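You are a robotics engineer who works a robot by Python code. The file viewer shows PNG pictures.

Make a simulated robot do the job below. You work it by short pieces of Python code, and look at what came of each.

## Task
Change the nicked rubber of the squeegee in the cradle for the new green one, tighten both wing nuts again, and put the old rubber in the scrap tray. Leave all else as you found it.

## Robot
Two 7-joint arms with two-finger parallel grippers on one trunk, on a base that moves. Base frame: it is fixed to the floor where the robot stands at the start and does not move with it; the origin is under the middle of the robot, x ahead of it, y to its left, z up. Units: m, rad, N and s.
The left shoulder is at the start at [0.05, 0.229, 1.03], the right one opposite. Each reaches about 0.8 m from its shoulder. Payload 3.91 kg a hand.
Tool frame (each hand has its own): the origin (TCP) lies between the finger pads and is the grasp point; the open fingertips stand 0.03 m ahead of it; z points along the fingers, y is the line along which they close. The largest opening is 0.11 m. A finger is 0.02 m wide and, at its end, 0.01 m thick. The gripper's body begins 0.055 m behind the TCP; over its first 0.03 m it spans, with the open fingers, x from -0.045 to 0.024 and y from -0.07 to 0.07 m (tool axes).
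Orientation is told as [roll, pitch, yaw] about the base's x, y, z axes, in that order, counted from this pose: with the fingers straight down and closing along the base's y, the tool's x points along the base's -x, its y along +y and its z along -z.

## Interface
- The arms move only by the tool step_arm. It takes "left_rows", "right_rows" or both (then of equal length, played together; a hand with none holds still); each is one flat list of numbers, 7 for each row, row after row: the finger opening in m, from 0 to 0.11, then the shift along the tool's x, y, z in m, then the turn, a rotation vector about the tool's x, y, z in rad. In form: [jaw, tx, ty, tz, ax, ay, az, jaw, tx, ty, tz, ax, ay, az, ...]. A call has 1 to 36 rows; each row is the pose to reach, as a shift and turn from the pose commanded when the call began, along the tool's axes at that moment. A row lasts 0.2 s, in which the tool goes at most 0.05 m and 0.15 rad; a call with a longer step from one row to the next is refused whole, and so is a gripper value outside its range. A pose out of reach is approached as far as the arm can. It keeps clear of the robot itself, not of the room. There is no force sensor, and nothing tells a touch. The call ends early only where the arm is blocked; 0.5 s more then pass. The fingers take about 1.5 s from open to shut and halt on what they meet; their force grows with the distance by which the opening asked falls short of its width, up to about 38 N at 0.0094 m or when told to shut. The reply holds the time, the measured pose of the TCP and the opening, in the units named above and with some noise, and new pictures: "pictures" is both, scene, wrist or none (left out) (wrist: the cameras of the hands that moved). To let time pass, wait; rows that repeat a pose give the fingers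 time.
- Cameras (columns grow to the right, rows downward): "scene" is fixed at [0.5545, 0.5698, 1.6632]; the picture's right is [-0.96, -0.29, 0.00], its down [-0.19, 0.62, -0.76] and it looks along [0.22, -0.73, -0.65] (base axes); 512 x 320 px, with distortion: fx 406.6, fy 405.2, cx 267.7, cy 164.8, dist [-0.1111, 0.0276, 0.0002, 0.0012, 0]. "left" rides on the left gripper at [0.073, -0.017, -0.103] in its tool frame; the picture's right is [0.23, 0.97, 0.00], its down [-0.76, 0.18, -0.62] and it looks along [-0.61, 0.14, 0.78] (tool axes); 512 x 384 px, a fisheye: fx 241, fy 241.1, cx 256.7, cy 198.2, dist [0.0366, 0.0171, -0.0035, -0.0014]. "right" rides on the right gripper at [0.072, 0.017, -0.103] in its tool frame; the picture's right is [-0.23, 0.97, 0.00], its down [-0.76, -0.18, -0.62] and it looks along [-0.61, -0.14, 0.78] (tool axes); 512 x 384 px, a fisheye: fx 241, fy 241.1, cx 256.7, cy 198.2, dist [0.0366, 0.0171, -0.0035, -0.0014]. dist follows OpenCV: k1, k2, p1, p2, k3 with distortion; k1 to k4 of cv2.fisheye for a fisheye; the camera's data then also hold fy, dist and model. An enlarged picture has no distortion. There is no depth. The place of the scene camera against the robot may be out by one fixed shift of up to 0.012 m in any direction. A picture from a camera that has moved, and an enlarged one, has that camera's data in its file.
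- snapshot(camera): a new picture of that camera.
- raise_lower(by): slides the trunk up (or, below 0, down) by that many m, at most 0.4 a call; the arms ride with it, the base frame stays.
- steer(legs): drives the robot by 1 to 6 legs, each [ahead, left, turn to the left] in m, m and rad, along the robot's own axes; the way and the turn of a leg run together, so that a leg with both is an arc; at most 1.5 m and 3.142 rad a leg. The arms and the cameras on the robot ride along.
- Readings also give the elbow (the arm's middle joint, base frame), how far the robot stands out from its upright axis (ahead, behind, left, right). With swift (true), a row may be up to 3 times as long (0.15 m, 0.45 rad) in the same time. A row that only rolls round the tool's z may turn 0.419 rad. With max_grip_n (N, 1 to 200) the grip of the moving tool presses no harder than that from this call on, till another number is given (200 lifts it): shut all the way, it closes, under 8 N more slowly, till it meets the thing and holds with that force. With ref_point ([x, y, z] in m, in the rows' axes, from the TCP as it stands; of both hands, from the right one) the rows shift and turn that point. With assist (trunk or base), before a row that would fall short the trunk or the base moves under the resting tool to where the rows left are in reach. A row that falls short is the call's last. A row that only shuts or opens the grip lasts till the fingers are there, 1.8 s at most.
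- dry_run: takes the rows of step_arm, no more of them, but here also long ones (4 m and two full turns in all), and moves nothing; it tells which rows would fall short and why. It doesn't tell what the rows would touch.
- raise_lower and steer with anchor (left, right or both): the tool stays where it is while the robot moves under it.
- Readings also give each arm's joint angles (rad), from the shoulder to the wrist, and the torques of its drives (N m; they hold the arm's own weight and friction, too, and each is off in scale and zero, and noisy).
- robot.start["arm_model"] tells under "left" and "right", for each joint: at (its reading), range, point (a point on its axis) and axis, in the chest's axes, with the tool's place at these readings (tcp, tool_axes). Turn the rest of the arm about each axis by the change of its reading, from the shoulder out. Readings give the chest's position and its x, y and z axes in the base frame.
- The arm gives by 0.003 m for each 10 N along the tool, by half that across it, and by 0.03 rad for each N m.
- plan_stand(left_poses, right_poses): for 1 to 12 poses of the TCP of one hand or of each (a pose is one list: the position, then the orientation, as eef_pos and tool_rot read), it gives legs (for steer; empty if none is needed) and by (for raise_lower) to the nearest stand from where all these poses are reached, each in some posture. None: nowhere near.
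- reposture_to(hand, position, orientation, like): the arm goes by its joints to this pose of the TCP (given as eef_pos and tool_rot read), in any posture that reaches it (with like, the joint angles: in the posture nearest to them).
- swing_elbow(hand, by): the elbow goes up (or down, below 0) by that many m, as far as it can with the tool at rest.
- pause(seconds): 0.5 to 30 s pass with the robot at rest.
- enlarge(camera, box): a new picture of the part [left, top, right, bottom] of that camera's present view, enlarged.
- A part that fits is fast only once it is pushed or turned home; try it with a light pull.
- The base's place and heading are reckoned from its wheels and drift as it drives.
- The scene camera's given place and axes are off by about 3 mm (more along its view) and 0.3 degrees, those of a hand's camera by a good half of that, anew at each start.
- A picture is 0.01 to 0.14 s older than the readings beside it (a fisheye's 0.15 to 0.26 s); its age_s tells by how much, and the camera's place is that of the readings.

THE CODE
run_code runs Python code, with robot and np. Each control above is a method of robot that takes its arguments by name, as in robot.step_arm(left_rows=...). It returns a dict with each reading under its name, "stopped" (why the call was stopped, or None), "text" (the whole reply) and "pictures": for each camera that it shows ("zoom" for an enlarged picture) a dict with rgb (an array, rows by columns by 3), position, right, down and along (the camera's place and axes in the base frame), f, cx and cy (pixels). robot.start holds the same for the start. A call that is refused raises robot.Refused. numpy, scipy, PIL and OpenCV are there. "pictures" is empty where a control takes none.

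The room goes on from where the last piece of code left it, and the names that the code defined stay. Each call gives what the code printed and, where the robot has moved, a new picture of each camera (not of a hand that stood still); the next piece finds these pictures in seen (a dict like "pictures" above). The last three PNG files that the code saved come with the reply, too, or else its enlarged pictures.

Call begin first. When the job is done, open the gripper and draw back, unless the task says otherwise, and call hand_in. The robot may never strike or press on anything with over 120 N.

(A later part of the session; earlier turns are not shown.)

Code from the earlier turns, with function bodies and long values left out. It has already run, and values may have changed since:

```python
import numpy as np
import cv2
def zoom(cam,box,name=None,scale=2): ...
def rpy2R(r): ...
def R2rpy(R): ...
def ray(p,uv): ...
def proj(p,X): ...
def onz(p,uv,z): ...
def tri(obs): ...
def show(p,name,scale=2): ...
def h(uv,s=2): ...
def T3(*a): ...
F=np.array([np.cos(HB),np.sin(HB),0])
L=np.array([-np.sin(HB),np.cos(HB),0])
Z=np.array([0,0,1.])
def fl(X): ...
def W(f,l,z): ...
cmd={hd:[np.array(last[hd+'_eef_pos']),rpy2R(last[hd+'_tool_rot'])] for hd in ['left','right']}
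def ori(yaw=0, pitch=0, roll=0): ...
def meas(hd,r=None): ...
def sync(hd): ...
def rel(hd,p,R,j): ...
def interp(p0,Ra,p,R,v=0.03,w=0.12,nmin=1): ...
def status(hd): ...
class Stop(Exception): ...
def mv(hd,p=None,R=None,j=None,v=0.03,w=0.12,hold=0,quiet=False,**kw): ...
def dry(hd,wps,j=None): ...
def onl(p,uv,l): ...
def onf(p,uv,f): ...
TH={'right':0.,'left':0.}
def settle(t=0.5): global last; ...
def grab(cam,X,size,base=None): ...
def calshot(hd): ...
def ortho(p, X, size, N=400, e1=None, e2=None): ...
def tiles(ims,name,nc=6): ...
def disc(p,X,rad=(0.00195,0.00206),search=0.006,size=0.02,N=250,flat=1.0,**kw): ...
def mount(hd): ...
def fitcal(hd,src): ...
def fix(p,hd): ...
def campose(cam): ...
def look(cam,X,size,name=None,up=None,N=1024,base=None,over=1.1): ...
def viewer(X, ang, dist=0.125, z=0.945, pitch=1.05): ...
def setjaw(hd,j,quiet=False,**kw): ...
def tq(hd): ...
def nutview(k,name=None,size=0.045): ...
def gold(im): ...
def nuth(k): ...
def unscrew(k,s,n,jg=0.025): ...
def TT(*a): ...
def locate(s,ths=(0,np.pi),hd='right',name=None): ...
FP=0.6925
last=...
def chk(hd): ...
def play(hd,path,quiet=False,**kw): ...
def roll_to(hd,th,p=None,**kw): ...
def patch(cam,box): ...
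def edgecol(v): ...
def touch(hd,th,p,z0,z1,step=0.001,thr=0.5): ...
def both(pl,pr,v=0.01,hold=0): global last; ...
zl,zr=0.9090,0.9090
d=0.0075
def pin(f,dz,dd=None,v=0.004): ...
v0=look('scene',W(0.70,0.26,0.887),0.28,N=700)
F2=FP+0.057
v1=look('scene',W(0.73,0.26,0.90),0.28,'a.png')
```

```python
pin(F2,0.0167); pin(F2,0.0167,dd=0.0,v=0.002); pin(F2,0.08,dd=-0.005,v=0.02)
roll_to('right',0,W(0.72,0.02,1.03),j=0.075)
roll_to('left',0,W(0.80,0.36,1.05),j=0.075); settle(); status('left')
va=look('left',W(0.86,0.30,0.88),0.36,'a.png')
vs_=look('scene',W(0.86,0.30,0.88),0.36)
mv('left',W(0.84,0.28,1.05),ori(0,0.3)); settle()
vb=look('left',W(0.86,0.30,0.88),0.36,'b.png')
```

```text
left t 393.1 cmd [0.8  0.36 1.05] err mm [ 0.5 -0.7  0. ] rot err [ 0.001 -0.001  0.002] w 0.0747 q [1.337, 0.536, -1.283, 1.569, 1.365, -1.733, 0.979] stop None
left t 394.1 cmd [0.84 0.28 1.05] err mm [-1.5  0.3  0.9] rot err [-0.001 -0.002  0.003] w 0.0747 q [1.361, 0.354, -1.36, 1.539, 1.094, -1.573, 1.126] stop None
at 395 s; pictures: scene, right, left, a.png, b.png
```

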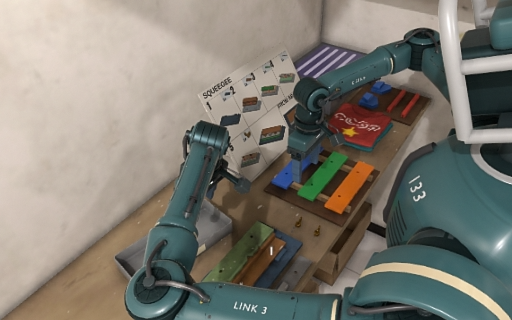

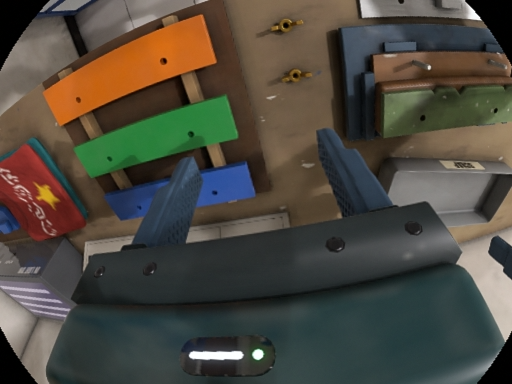

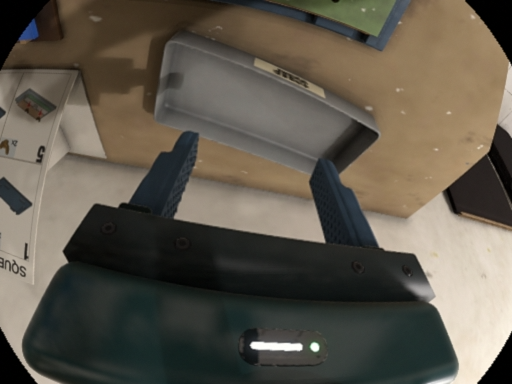

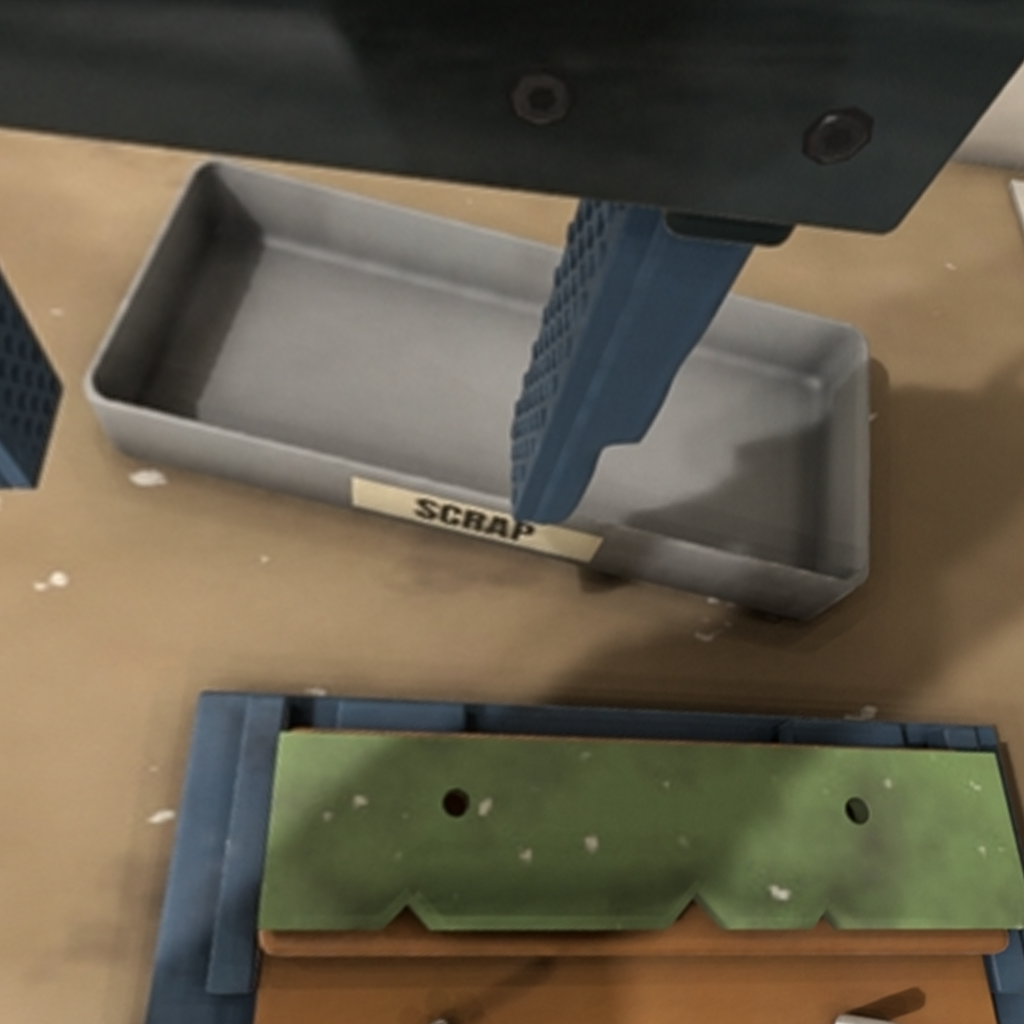

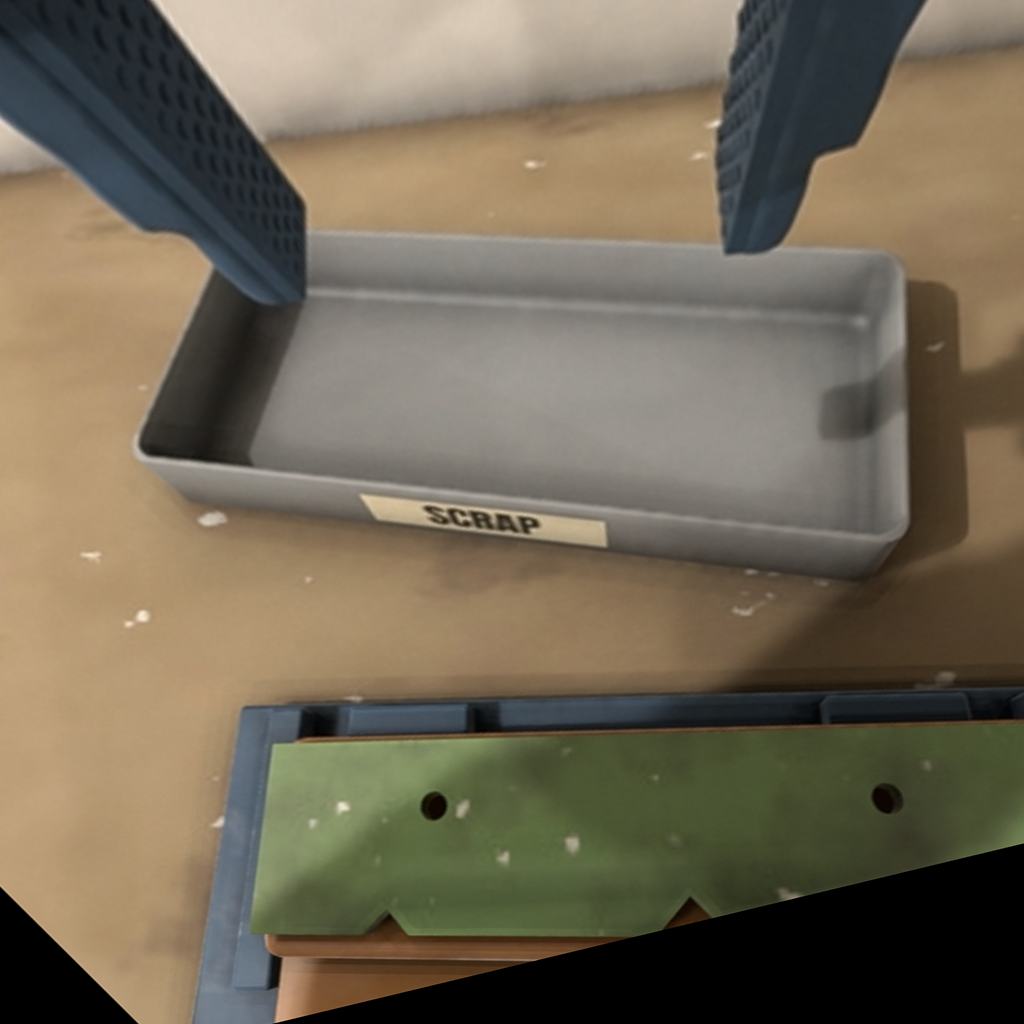

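```python
print('fL',TT((va,(88,390)),(vb,(136,452))))
print('fR',TT((va,(863,575)),(vb,(904,533))))
print('bR',TT((va,(862,328)),(vb,(900,255))))
print('floor bR',TT((va,(815,383)),(vb,(860,322))))
for k,uv in {'fL':(88,390),'fR':(865,578),'bR':(865,326),'bL':(205,160)}.items(): print(k,fl(onz(va,uv,0.888)))
for k,uv in {'fL':(259,929),'bL':(280,732),'bR':(995,753),'fR':(1023,928),'nick':(695,890),'nick2':(825,908)}.items(): print('rub',k,fl(onz(va,uv,0.903)))
cs=np.array([fl(onz(va,uv,0.888)) for uv in [(88,390),(865,578),(865,326),(205,160)]])
TC=cs.mean(0); ax=(cs[0]+cs[3]-cs[1]-cs[2])/2; TY=-np.arctan2(ax[0],ax[1]); print(TC,np.linalg.norm(ax),TY)
dry('left',[(W(0.752,0.27,1.0),ori(roll=np.pi/2)),(W(0.752,0.27,0.925),ori(roll=np.pi/2)),(W(0.752,0.27,0.97),ori(roll=np.pi/2)),(W(TC[0],TC[1]+0.01,0.97),ori(TY,roll=np.pi/2)),(W(TC[0],TC[1]+0.01,0.885),ori(TY,roll=np.pi/2))])
print(last['chest position'])
```

```text
fL (array([0.8918, 0.4454, 0.8869]), [0.0006, 0.0006])
fR (array([0.84  , 0.1759, 0.8888]), [0.0003, 0.0003])
bR (array([0.9531, 0.1532, 0.8851]), [0.0002, 0.0002])
floor bR (array([0.941 , 0.1641, 0.8618]), [0.0006, 0.0006])
fL [0.8905 0.4449 0.888 ]
fR [0.8395 0.1748 0.888 ]
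bR [0.952  0.1535 0.888 ]
bL [1.0001 0.4232 0.888 ]
rub fL [0.7277 0.3679 0.903 ]
rub bL [0.7767 0.3682 0.903 ]
rub bR [0.777  0.1515 0.903 ]
rub fR [0.7279 0.1556 0.903 ]
rub nick [0.7373 0.2526 0.903 ]
rub nick2 [0.733  0.2152 0.903 ]
[0.9206 0.2991 0.888 ] 0.27442062918656573 -0.18154395415860416
left hand would fall short: row 11 (row 11: joint 4 at its end (1 is at the shoulder); short by 0.011 m and 0.0 rad; the last pose is in reach with the trunk moved by -0.05 m; with assist the robot looks for a place from which the rows are in reach)
[0.3501, 0.1246, 1.2551]
at 395 s; pictures: scene
```

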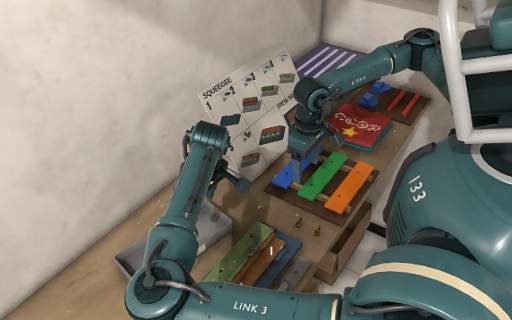

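```python
mv('left',W(0.76,0.29,1.03),ori()); TH['left']=0.
last=robot.raise_lower(by=-0.07,anchor='both'); print(last['stopped'],last['chest position']); settle(); status('left'); status('right')
roll_to('left',np.pi/2,j=0.066); roll_to('left',np.pi/2,W(0.7523,0.285,0.95)); settle(); status('left')
vl=look('left',W(0.7523,0.29,0.903),0.14,'a.png')
TP=W(TC[0],TC[1],0)+0.025*(-np.sin(TY)*F+np.cos(TY)*L)
dry('left',[(W(0.752,0.285,0.925),ori(roll=np.pi/2)),(W(0.752,0.285,0.97),ori(roll=np.pi/2)),(TP+0.97*Z,ori(TY,roll=np.pi/2)),(TP+0.883*Z,ori(TY,roll=np.pi/2))])
```

```text
left t 395.6 cmd [0.76 0.29 1.03] err mm [-0.1  0.7 -0.9] rot err [ 0.002 -0.005  0.003] w 0.0747 q [1.302, 0.408, -1.332, 1.655, 1.33, -1.717, 1.19] stop None
None [0.3515, 0.1243, 1.1871]
left t 397.8 cmd [0.76 0.29 1.03] err mm [ 0.4  0.7 -0.1] rot err [ 0.004 -0.005  0.003] w 0.0747 q [1.403, 0.393, -1.253, 1.653, 1.429, -1.836, 1.21] stop None
right t 397.8 cmd [0.72 0.02 1.03] err mm [-0.6 -0.8 -1.4] rot err [-0.002 -0.005 -0.002] w 0.0751 q [1.766, 0.897, -1.703, 1.981, -1.456, 1.543, -2.056] stop None
left t 400.5 cmd [0.7523 0.285  0.95  ] err mm [0.9 0.7 0.4] rot err [ 0.002  0.001 -0.002] w 0.0654 q [1.342, 0.417, -1.421, 1.674, 1.368, -1.649, -0.351] stop None
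every row is in reach
at 401 s; pictures: scene, left, a.png
```

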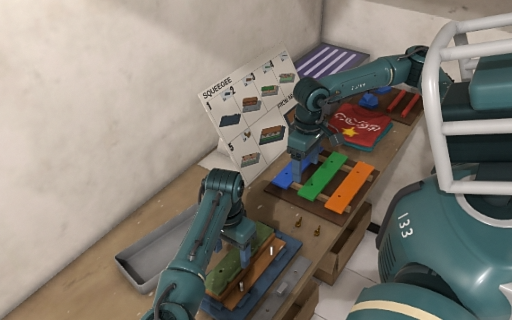

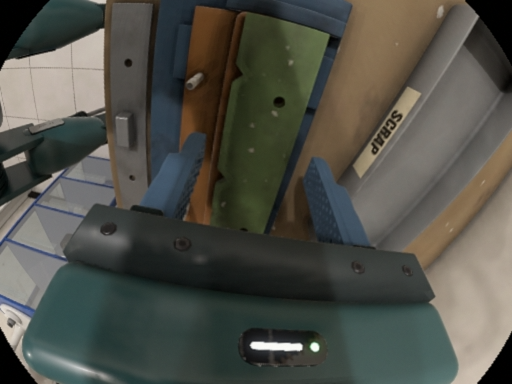

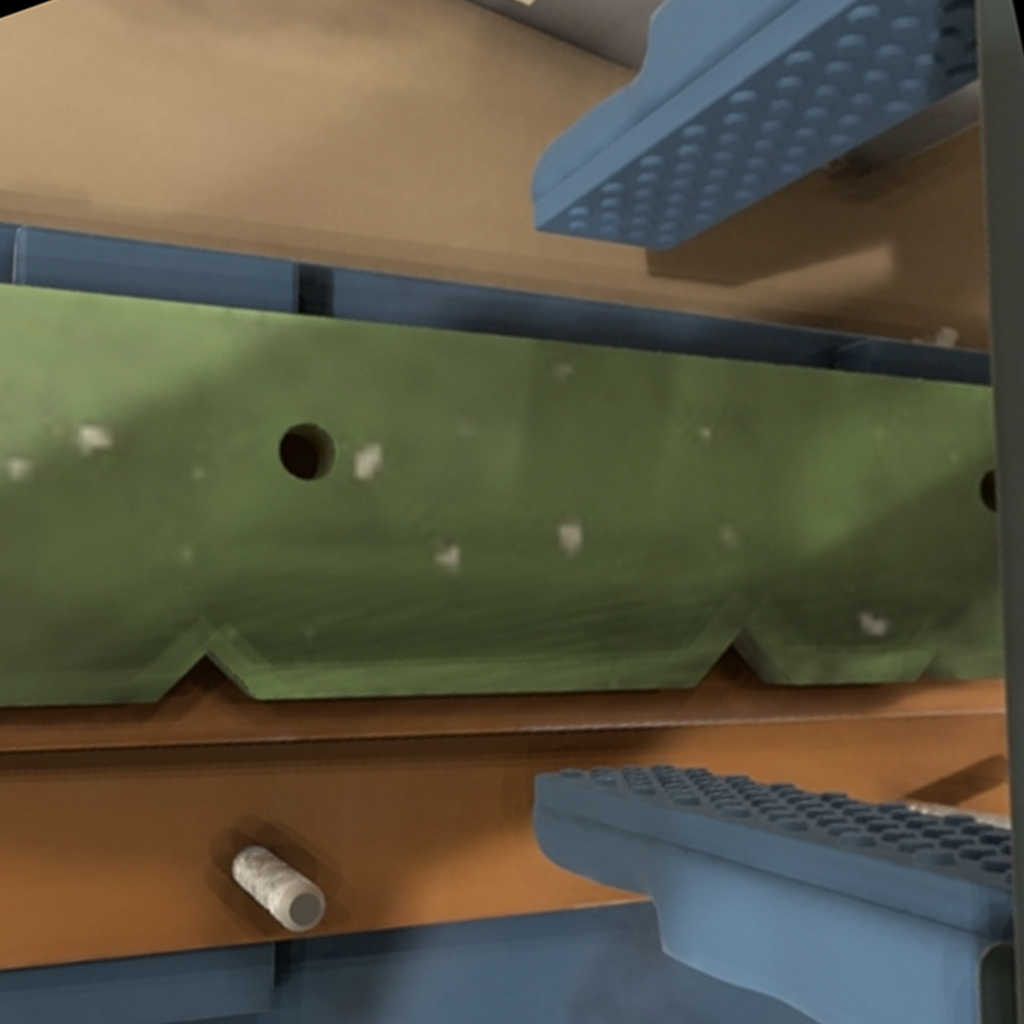

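```python
print(fl(onz(vl,(512,338),0.903)),fl(onz(vl,(512,694),0.903)))
roll_to('left',np.pi/2,W(0.7523,0.285,0.935)); roll_to('left',np.pi/2,W(0.7523,0.285,0.9253)); settle(); print(tq('left'))
setjaw('left',0.040); settle(); print(tq('left'))
roll_to('left',np.pi/2,W(0.7523,0.285,0.930)); roll_to('left',np.pi/2,W(0.7523,0.285,0.945)); settle(); status('left'); print(tq('left'))
v=look('right',W(0.75,0.26,0.91),0.25,'a.png')
```

```text
[0.7765 0.2899 0.903 ] [0.7276 0.2899 0.903 ]
[15.13  0.85  8.5   0.93  0.06  0.05  0.07]
left t 402.9 cmd [0.7523 0.285  0.9253] err mm [ 1.2  0.6 -0.4] rot err [ 0.002  0.001 -0.002] w 0.0493 q [1.309, 0.415, -1.461, 1.656, 1.333, -1.595, -0.36] stop None
[15.75  0.11  8.66  0.89 -0.03  0.07  0.06]
left t 405.2 cmd [0.7523 0.285  0.945 ] err mm [ 1.5  1.2 -0.4] rot err [ 0.002  0.001 -0.002] w 0.0493 q [1.339, 0.417, -1.436, 1.669, 1.363, -1.632, -0.353] stop None
[16.1  -0.38  9.2   0.88  0.1   0.09  0.06]
at 405 s; pictures: scene, left, a.png
```

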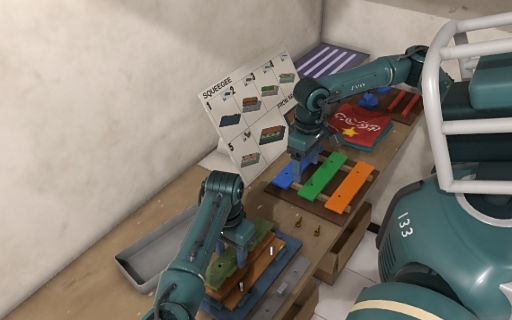

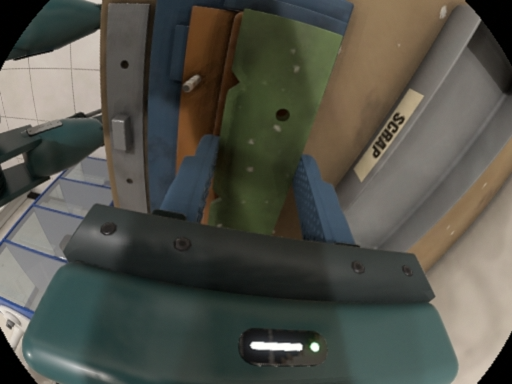

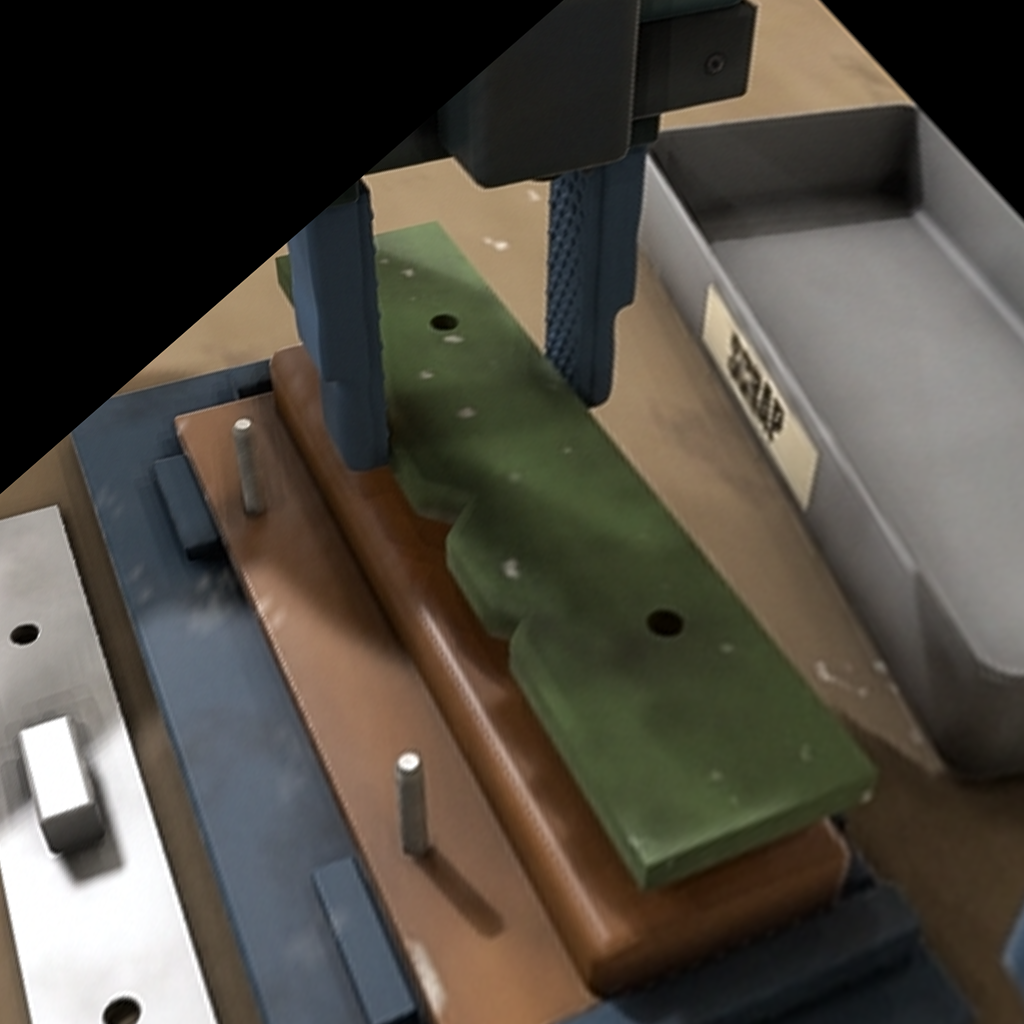

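```python
Rt=ori(TY,roll=np.pi/2)
mv('left',W(0.7523,0.285,0.96)); mv('left',TP+0.96*Z,Rt,v=0.02); mv('left',TP+0.925*Z,Rt,v=0.015); settle()
v=look('scene',W(0.92,0.30,0.88),0.34,'a.png')
v=look('right',W(0.92,0.28,0.88),0.30,'b.png')
```

```text
left t 405.7 cmd [0.7523 0.285  0.96  ] err mm [ 0.8 -0.3 -1.3] rot err [ 0.002  0.    -0.002] w 0.0493 q [1.36, 0.417, -1.419, 1.679, 1.384, -1.658, -0.344] stop None
left t 408.2 cmd [0.9251 0.3237 0.96  ] err mm [-0.8 -0.1 -0.7] rot err [ 0.004 -0.002 -0.002] w 0.0493 q [1.45, 0.089, -1.391, 0.651, 1.36, -1.578, -1.213] stop None
left t 409.1 cmd [0.9251 0.3237 0.925 ] err mm [ 0.5 -0.  -1.4] rot err [ 0.004 -0.002 -0.002] w 0.0493 q [1.395, 0.059, -1.395, 0.59, 1.333, -1.517, -1.243] stop None
at 410 s; pictures: scene, left, a.png, b.png
```

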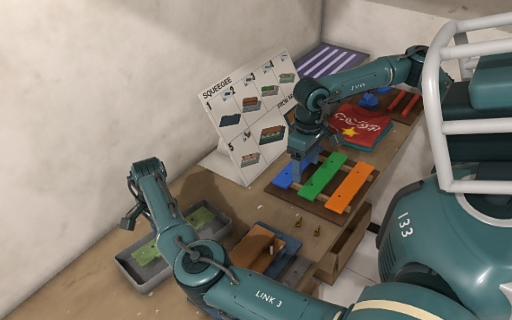

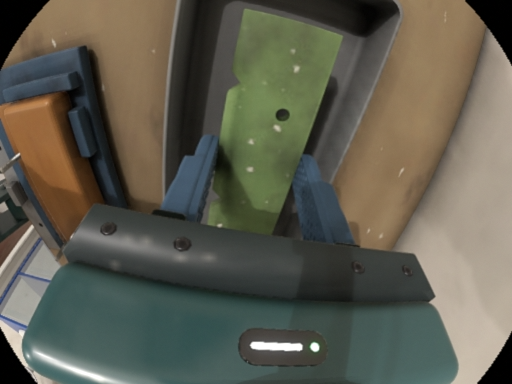

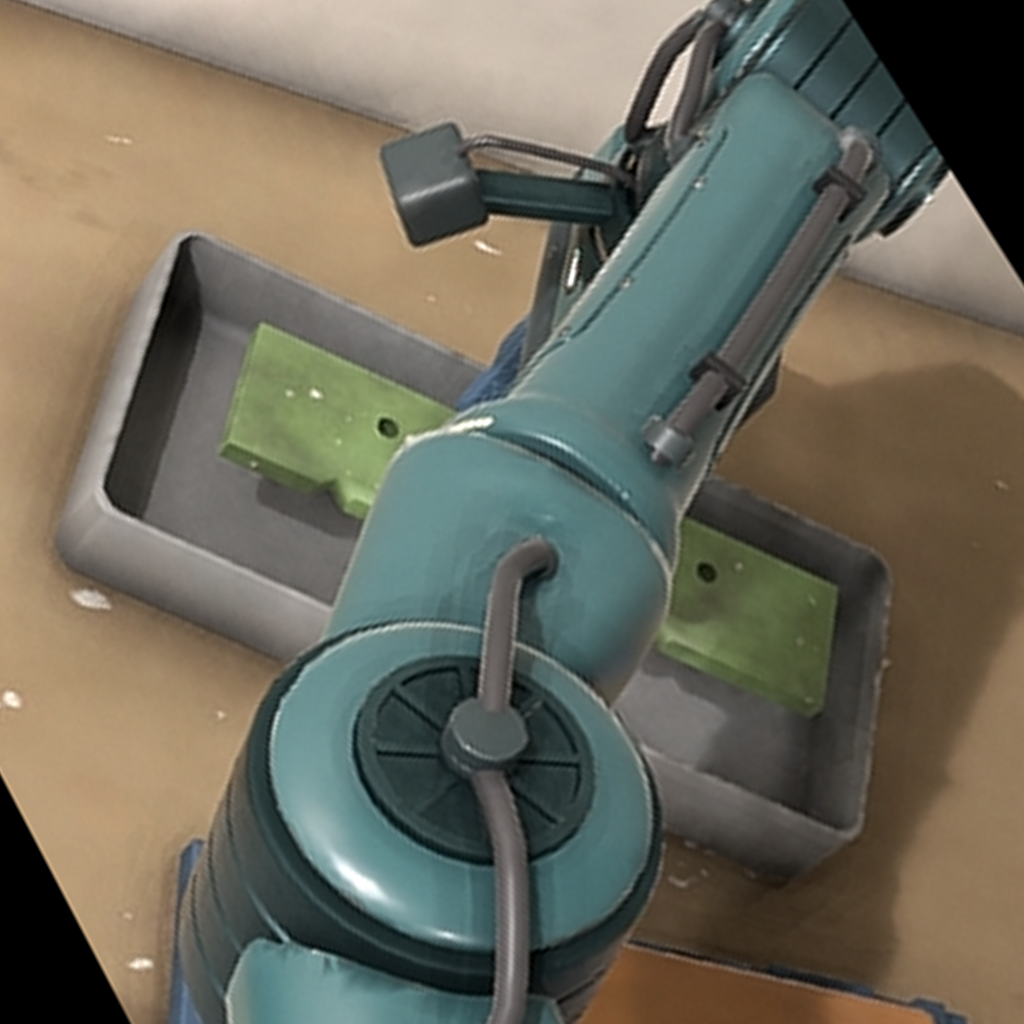

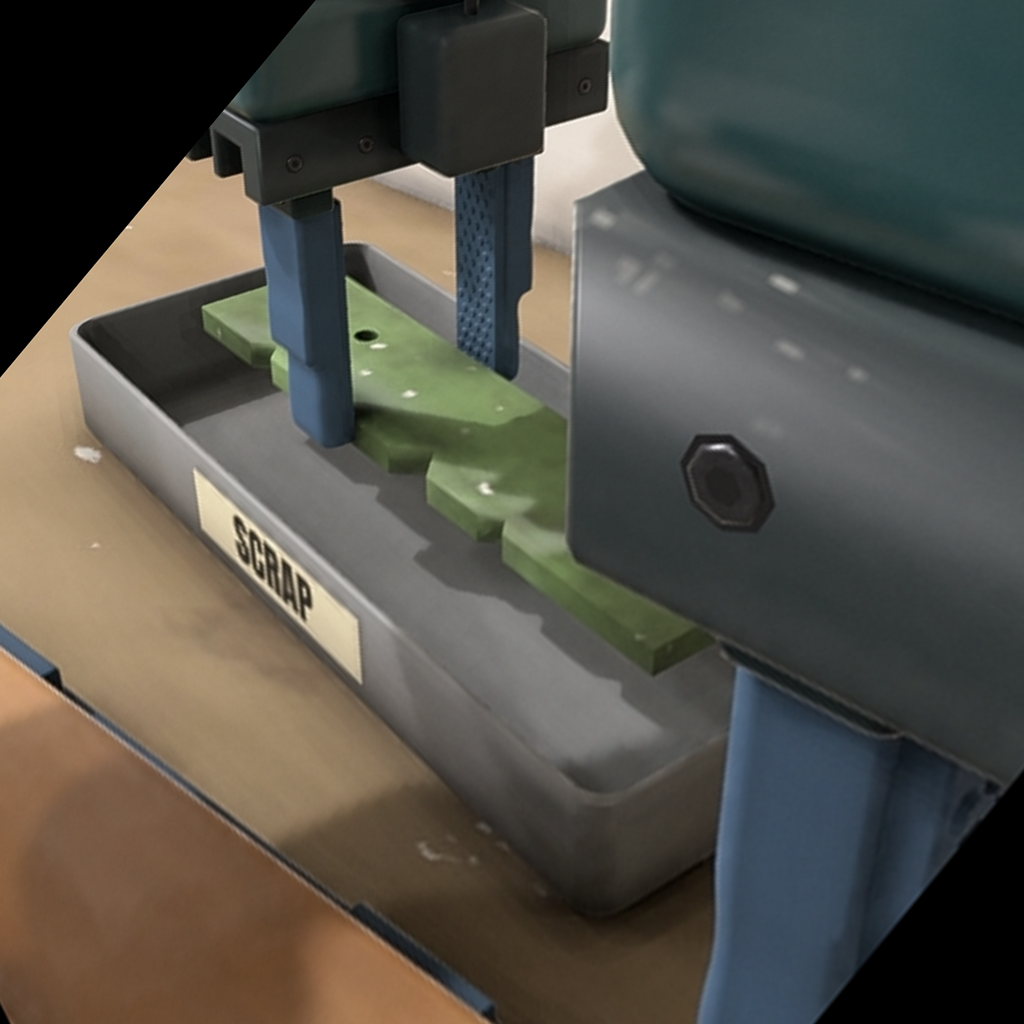

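```python
TP2=TP-0.003*F
mv('left',TP2+0.90*Z,v=0.01,quiet=True); mv('left',TP2+0.895*Z,quiet=True); settle(); t=tq('left'); base=t[0]+t[2]; print(t)
for z in np.arange(0.8935,0.882,-0.0015):
    mv('left',TP2+z*Z,quiet=True); settle(); t=tq('left'); s=t[0]+t[2]; print(round(z,4),round(s-base,2),t)
    if s<base-2.0: break
v=look('right',W(0.92,0.28,0.87),0.30,'b.png')
```

```text
[21.03  0.13  4.95  1.04  0.09  0.05  0.05]
0.8935 -0.04 [20.94 -0.67  5.    0.95  0.1   0.06  0.05]
0.892 -0.48 [20.71 -0.01  4.79  1.    0.09  0.05  0.06]
0.8905 -0.43 [20.78 -0.36  4.77  1.02  0.12  0.06  0.05]
0.889 -0.39 [20.58 -0.28  5.01  1.06  0.1   0.05  0.06]
0.8875 -0.76 [20.44 -0.53  4.78  0.96  0.1   0.06  0.07]
0.886 -4.02 [17.99 -0.39  3.97  1.04  0.15  0.04  0.08]
at 418 s; pictures: scene, left, b.png
```

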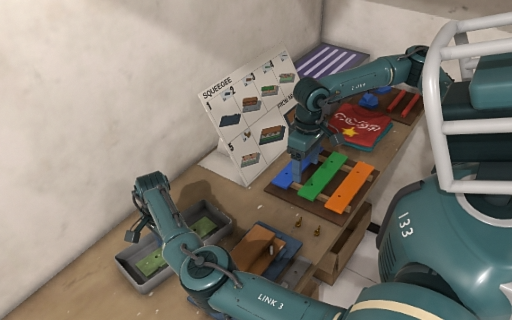

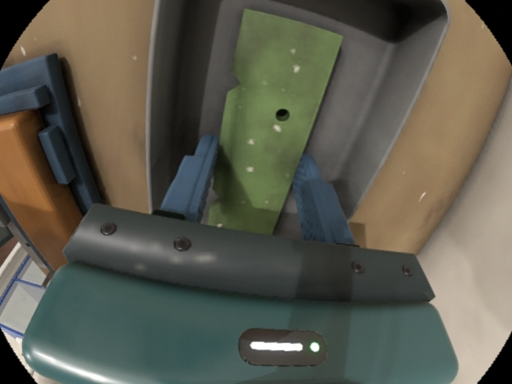

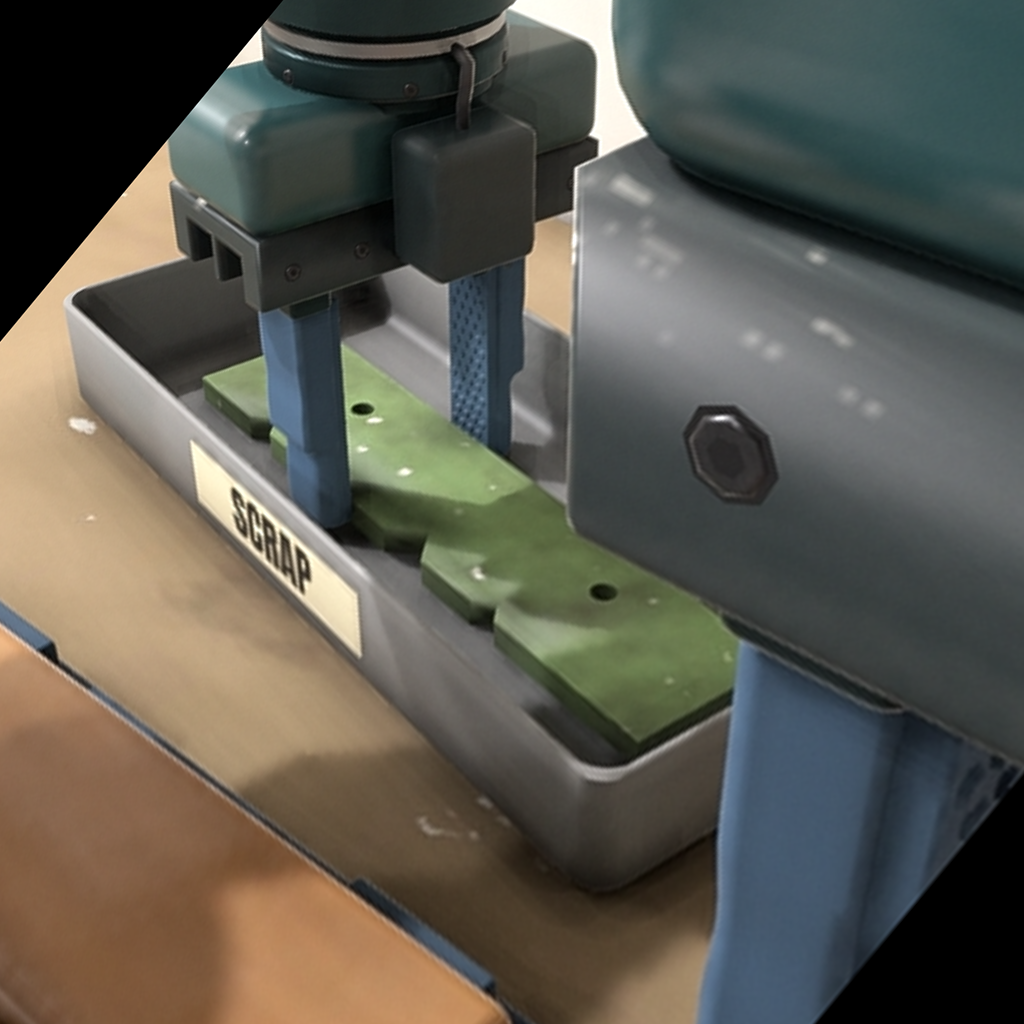

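```python
mv('left',TP2+0.8872*Z,quiet=True); setjaw('left',0.058); mv('left',TP2+0.92*Z,v=0.01,quiet=True); mv('left',TP2+0.99*Z,quiet=True)
mv('left',W(0.72,0.47,1.04),ori(roll=np.pi/2),j=0.11)
last=robot.raise_lower(by=0.04,anchor='both'); print(last['stopped'],last['chest position']); settle(); status('left'); status('right')
G0=W(0.737,-0.115,0.885)
roll_to('right',0,W(0.74,-0.04,1.02)); settle()
va=look('right',G0,0.27,'a.png')
roll_to('right',0,W(0.76,-0.17,1.02)); settle()
vb=look('right',G0,0.27,'b.png')
v=look('scene',W(0.92,0.30,0.88),0.34,'c.png',N=700)
```

```text
left t 419.0 cmd [0.9221 0.3237 0.8872] err mm [-0.2 -0.2 -1. ] rot err [ 0.003  0.001 -0.002] w 0.0584 q [1.335, 0.042, -1.396, 0.548, 1.307, -1.456, -1.262] stop None
left t 423.5 cmd [0.72 0.47 1.04] err mm [ 1.9 -0.7 -1.2] rot err [-0.004  0.001  0.002] w 0.11 q [1.442, 0.976, -1.278, 1.95, 1.574, -1.768, -0.616] stop None
None [0.351, 0.1246, 1.2249]
left t 425.3 cmd [0.72 0.47 1.04] err mm [ 2.4 -1.1 -1.3] rot err [-0.002  0.003  0.001] w 0.11 q [1.381, 0.984, -1.326, 1.957, 1.508, -1.688, -0.627] stop None
right t 425.3 cmd [0.72 0.02 1.03] err mm [ 0.4 -1.  -1.7] rot err [-0.002 -0.005 -0.002] w 0.0751 q [1.7, 0.897, -1.747, 1.986, -1.532, 1.47, -2.049] stop None
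at 429 s; pictures: scene, right, left, a.png, b.png, c.png
```

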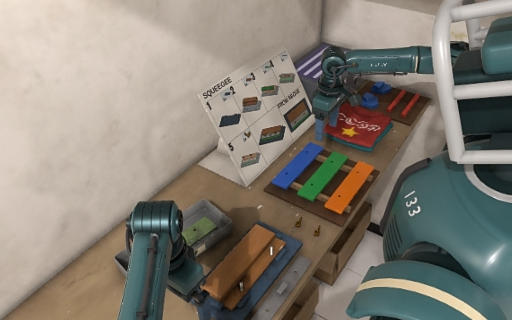

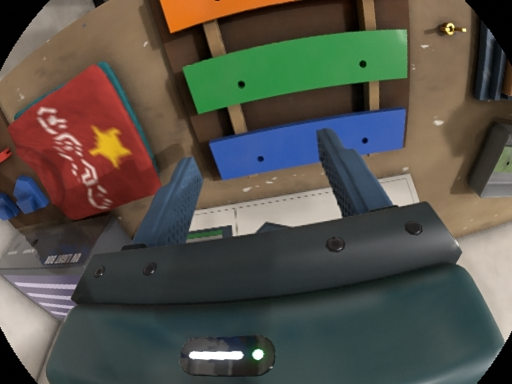

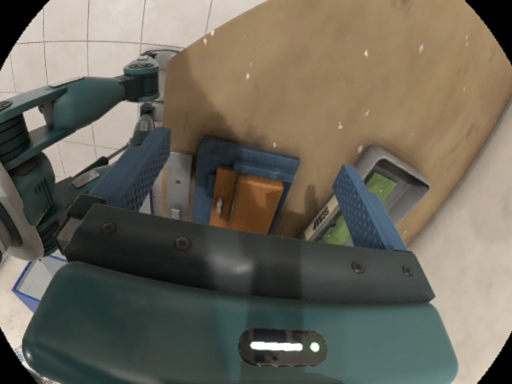

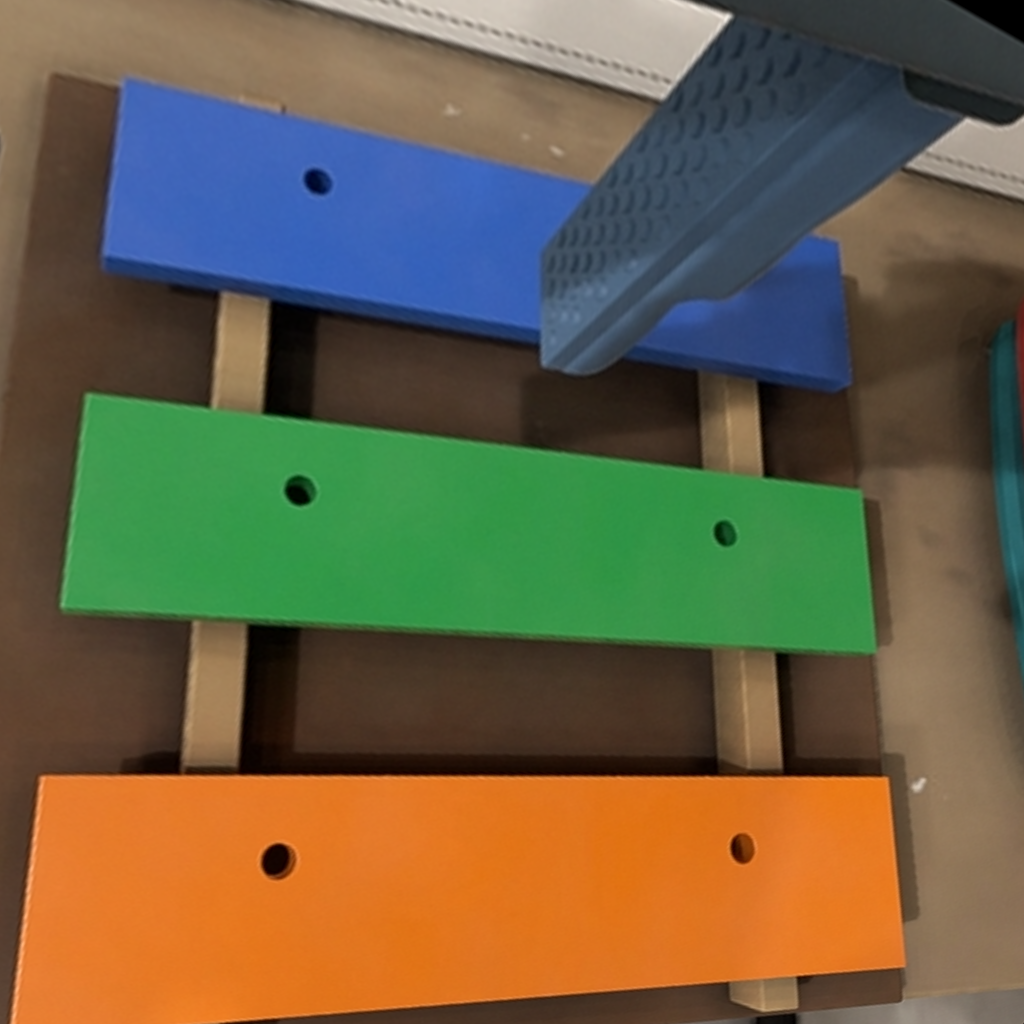

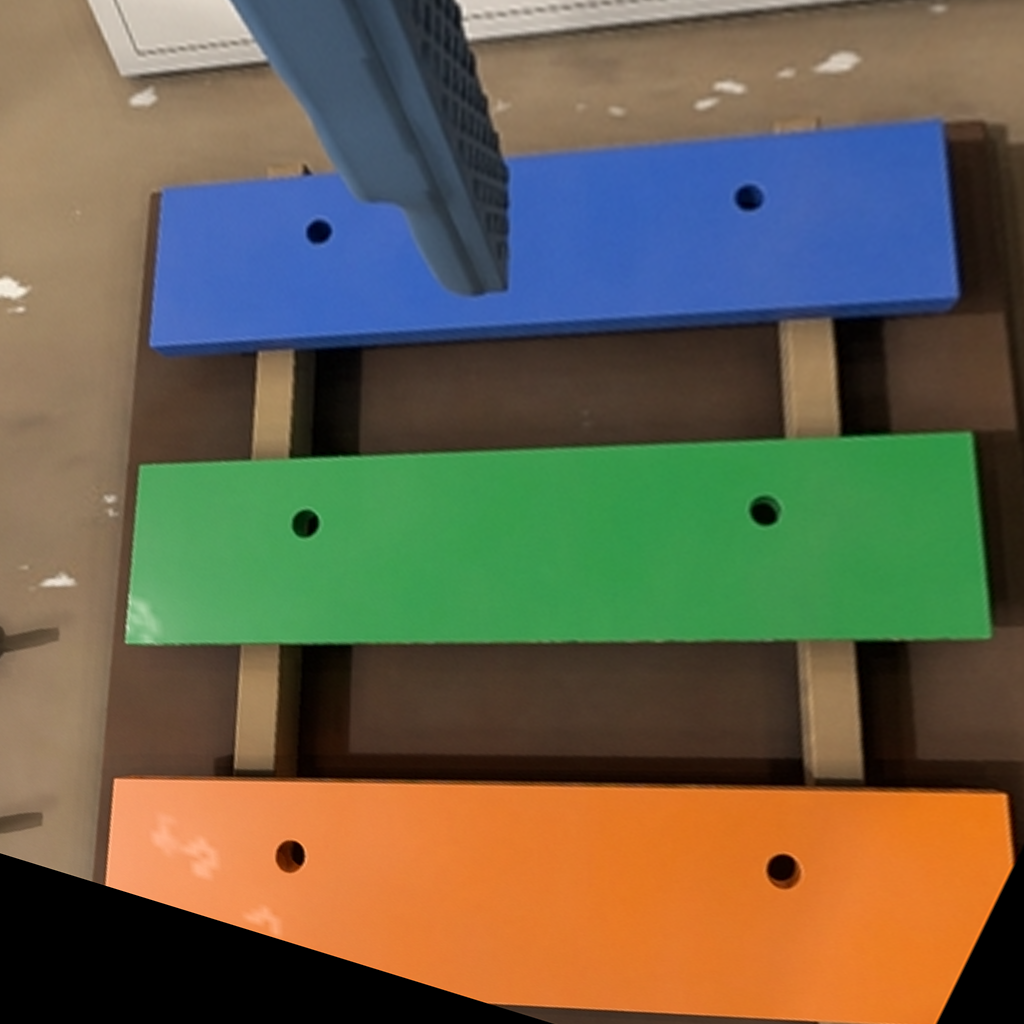

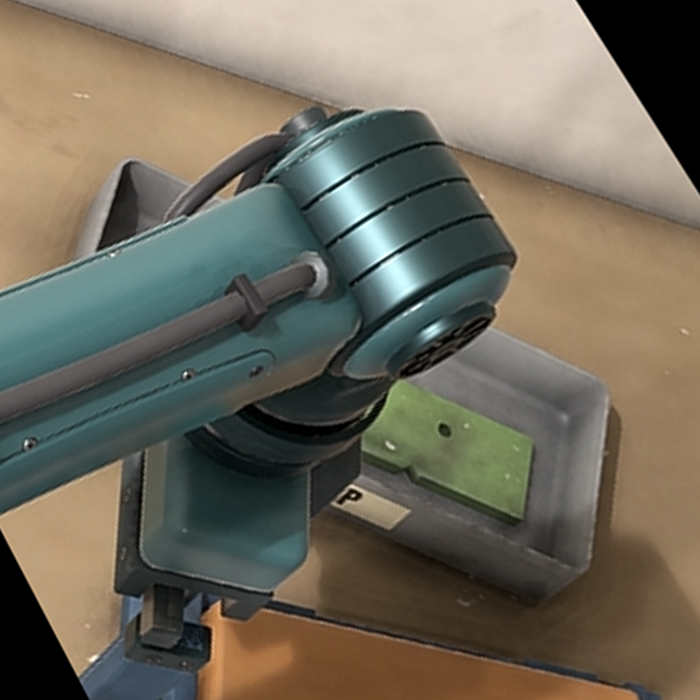

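```python
G={}
for k,(a,b) in {'hL':((300,491),(306,523)),'hR':((725,533),(764,510)),'bL':((86,393),(139,464)),'fL':((61,608),(125,643)),'bR':((862,490),(973,432)),'fR':((876,652),(991,637))}.items():
    G[k],e=TT((va,a),(vb,b)); print(k,G[k],e)
print('orange back',fl(onz(vb,(560,785),0.884)),'blue front',fl(onz(vb,(560,321),0.884)))
for i in range(3):
    roll_to('right',0,cmd['right'][0]+0.01*L); settle(); status('right')
```

```text
hL [ 0.7356 -0.0592  0.888 ] [0.0005, 0.0005]
hR [ 0.7357 -0.1793  0.8868] [0.0006, 0.0006]
bL [ 0.7535 -0.0097  0.889 ] [0.0004, 0.0004]
fL [ 0.7039 -0.0097  0.889 ] [0.0006, 0.0006]
bR [ 0.7541 -0.2307  0.885 ] [0.0007, 0.0007]
fR [ 0.7039 -0.2299  0.8857] [0.001, 0.001]
orange back [ 0.6676 -0.127   0.884 ] blue front [ 0.7899 -0.1283  0.884 ]
right t 429.9 cmd [ 0.76 -0.16  1.02] err mm [ 0.  -0.9 -3. ] rot err [ 0.001 -0.001 -0.001] w 0.0751 q [1.649, 1.196, -1.733, 1.693, -1.555, 1.477, -2.635] stop None
right t 431.1 cmd [ 0.76 -0.15  1.02] err mm [ 0.6 -0.8 -0.6] rot err [ 0.001 -0.001 -0.001] w 0.0751 q [1.648, 1.18, -1.728, 1.707, -1.555, 1.48, -2.606] stop None
right t 432.2 cmd [ 0.76 -0.14  1.02] err mm [ 0.4 -0.4 -0.6] rot err [ 0.001 -0.001 -0.001] w 0.0751 q [1.644, 1.168, -1.724, 1.723, -1.557, 1.48, -2.576] stop None
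at 432 s; pictures: scene, right
```

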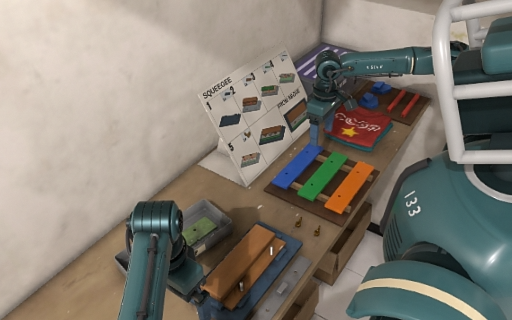

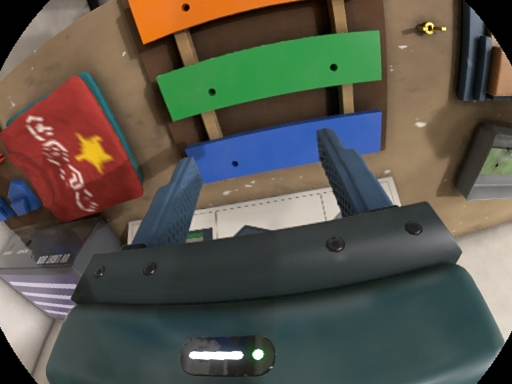

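```python
GC=W(0.729,-0.1195,0)
roll_to('right',np.pi/2,j=0.02); roll_to('right',np.pi/2,GC+0.96*Z); roll_to('right',np.pi/2,GC+0.928*Z); settle()
zg=touch('right',np.pi/2,GC,0.917,0.905); print(zg)
roll_to('right',np.pi/2,GC+0.93*Z); setjaw('right',0.066)
vr=look('right',GC+0.886*Z,0.16,'a.png')
```

```text
0.917 0.0 [ 7.74  2.62  4.42  1.26 -0.01 -0.05 -0.07]
0.916 -0.11 [ 7.66  2.03  4.39  1.41  0.   -0.08 -0.06]
0.915 -0.4 [ 7.63  2.22  4.1   1.36 -0.02 -0.09 -0.08]
0.914 -1.05 [ 7.02  2.33  3.94  1.62  0.01 -0.18 -0.06]
0.9146986
right t 441.9 cmd [ 0.729  -0.1195  0.93  ] err mm [ 1.2 -1.1 -1.7] rot err [-0.002  0.001  0.003] w 0.0658 q [1.435, 1.169, -1.761, 1.812, -1.702, 1.283, -0.895] stop None
at 442 s; pictures: scene, right, a.png
```

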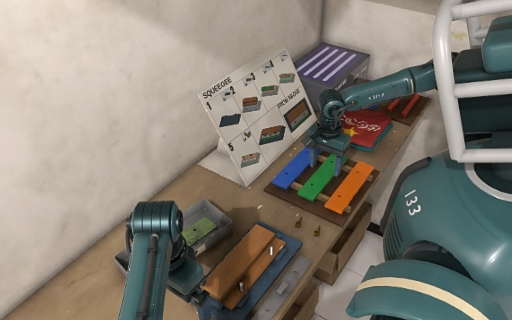

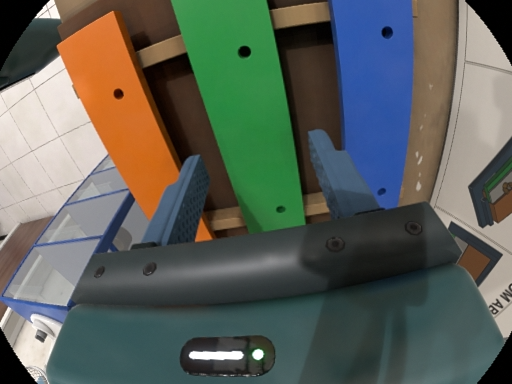

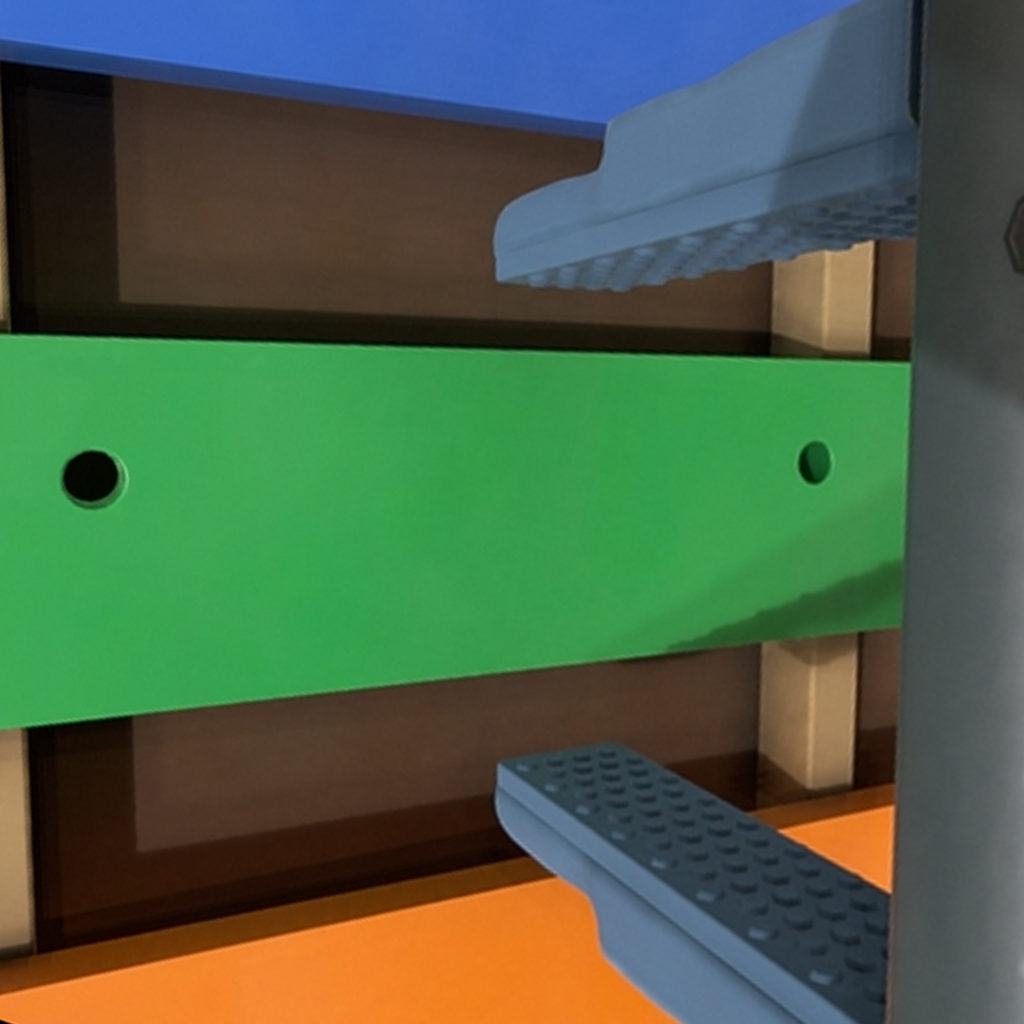

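```python
print(fl(onz(vr,(512,349),0.888)),fl(onz(vr,(512,670),0.888)))
roll_to('right',np.pi/2,GC+0.918*Z); roll_to('right',np.pi/2,GC+0.9095*Z); settle()
setjaw('right',0.038); settle()
roll_to('right',np.pi/2,GC+0.914*Z); roll_to('right',np.pi/2,GC+0.93*Z); roll_to('right',np.pi/2,GC+0.975*Z); settle(); status('right')
def hole(cam,X,rad=(0.0036,0.0044),size=0.024,ch=1):
    z=look(cam,X,0.05,N=128)['src']
    im,toW=ortho(z,X,size,300); s=size/300
    g=cv2.GaussianBlur(im.astype(np.float32)[...,ch],(0,0),1.0)
    gx=cv2.Sobel(g,cv2.CV_32F,1,0); gy=cv2.Sobel(g,cv2.CV_32F,0,1); m=np.hypot(gx,gy); k=1/(m+15); gx*=k; gy*=k; best=(-1e9,)
    f32=lambda a:a.astype(np.float32)
    for r in np.arange(rad[0]/s,rad[1]/s,0.5):
        n=int(r+4); yy,xx=np.mgrid[-n:n+1,-n:n+1]; rr=np.hypot(xx,yy)+1e-9; w=np.exp(-(rr-r)**2/2/1.0**2); w/=w.sum(); cx,cy=xx/rr,yy/rr
        sc=cv2.filter2D(gx*gx-gy*gy,-1,f32(w*(cx*cx-cy*cy)))+cv2.filter2D(2*gx*gy,-1,f32(w*2*cx*cy))
        v,u=np.unravel_index(sc.argmax(),sc.shape)
        if sc[v,u]>best[0]: best=(sc[v,u],u,v,r)
    sc,u,v,r=best; im=im.copy(); cv2.circle(im,(int(u),int(v)),int(round(r)),(255,0,0),1); cv2.putText(im,'%.2f r%.2f'%(sc,r*s*1000),(3,14),0,0.45,(255,0,255),1)
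    return toW(u,v),im
p=cmd['right'][0]; ims=[]; HG={}
for k,dl in [('L',0.06),('R',-0.06)]:
    X,im=hole('right',p+0.007*F+dl*L-0.0215*Z); HG[k]=fl(X-p); ims.append(im); print(k,HG[k])
tiles(ims,'b.png',2)
vr=look('right',p-0.0215*Z,0.16,'a.png')
```

```text
[ 0.754  -0.1186  0.888 ] [ 0.7043 -0.1186  0.888 ]
right t 444.4 cmd [ 0.729  -0.1195  0.9095] err mm [ 0.4  0.1 -1.3] rot err [-0.001  0.002  0.003] w 0.0492 q [1.395, 1.148, -1.773, 1.785, -1.726, 1.237, -0.89] stop None
right t 447.8 cmd [ 0.729  -0.1195  0.975 ] err mm [-0.3 -1.1 -0.2] rot err [-0.001  0.002  0.003] w 0.0492 q [1.484, 1.201, -1.693, 1.855, -1.66, 1.389, -0.897] stop None
L [ 0.007   0.0596 -0.0215]
R [ 0.0066 -0.0596 -0.0215]
at 448 s; pictures: scene, right, b.png, a.png
```

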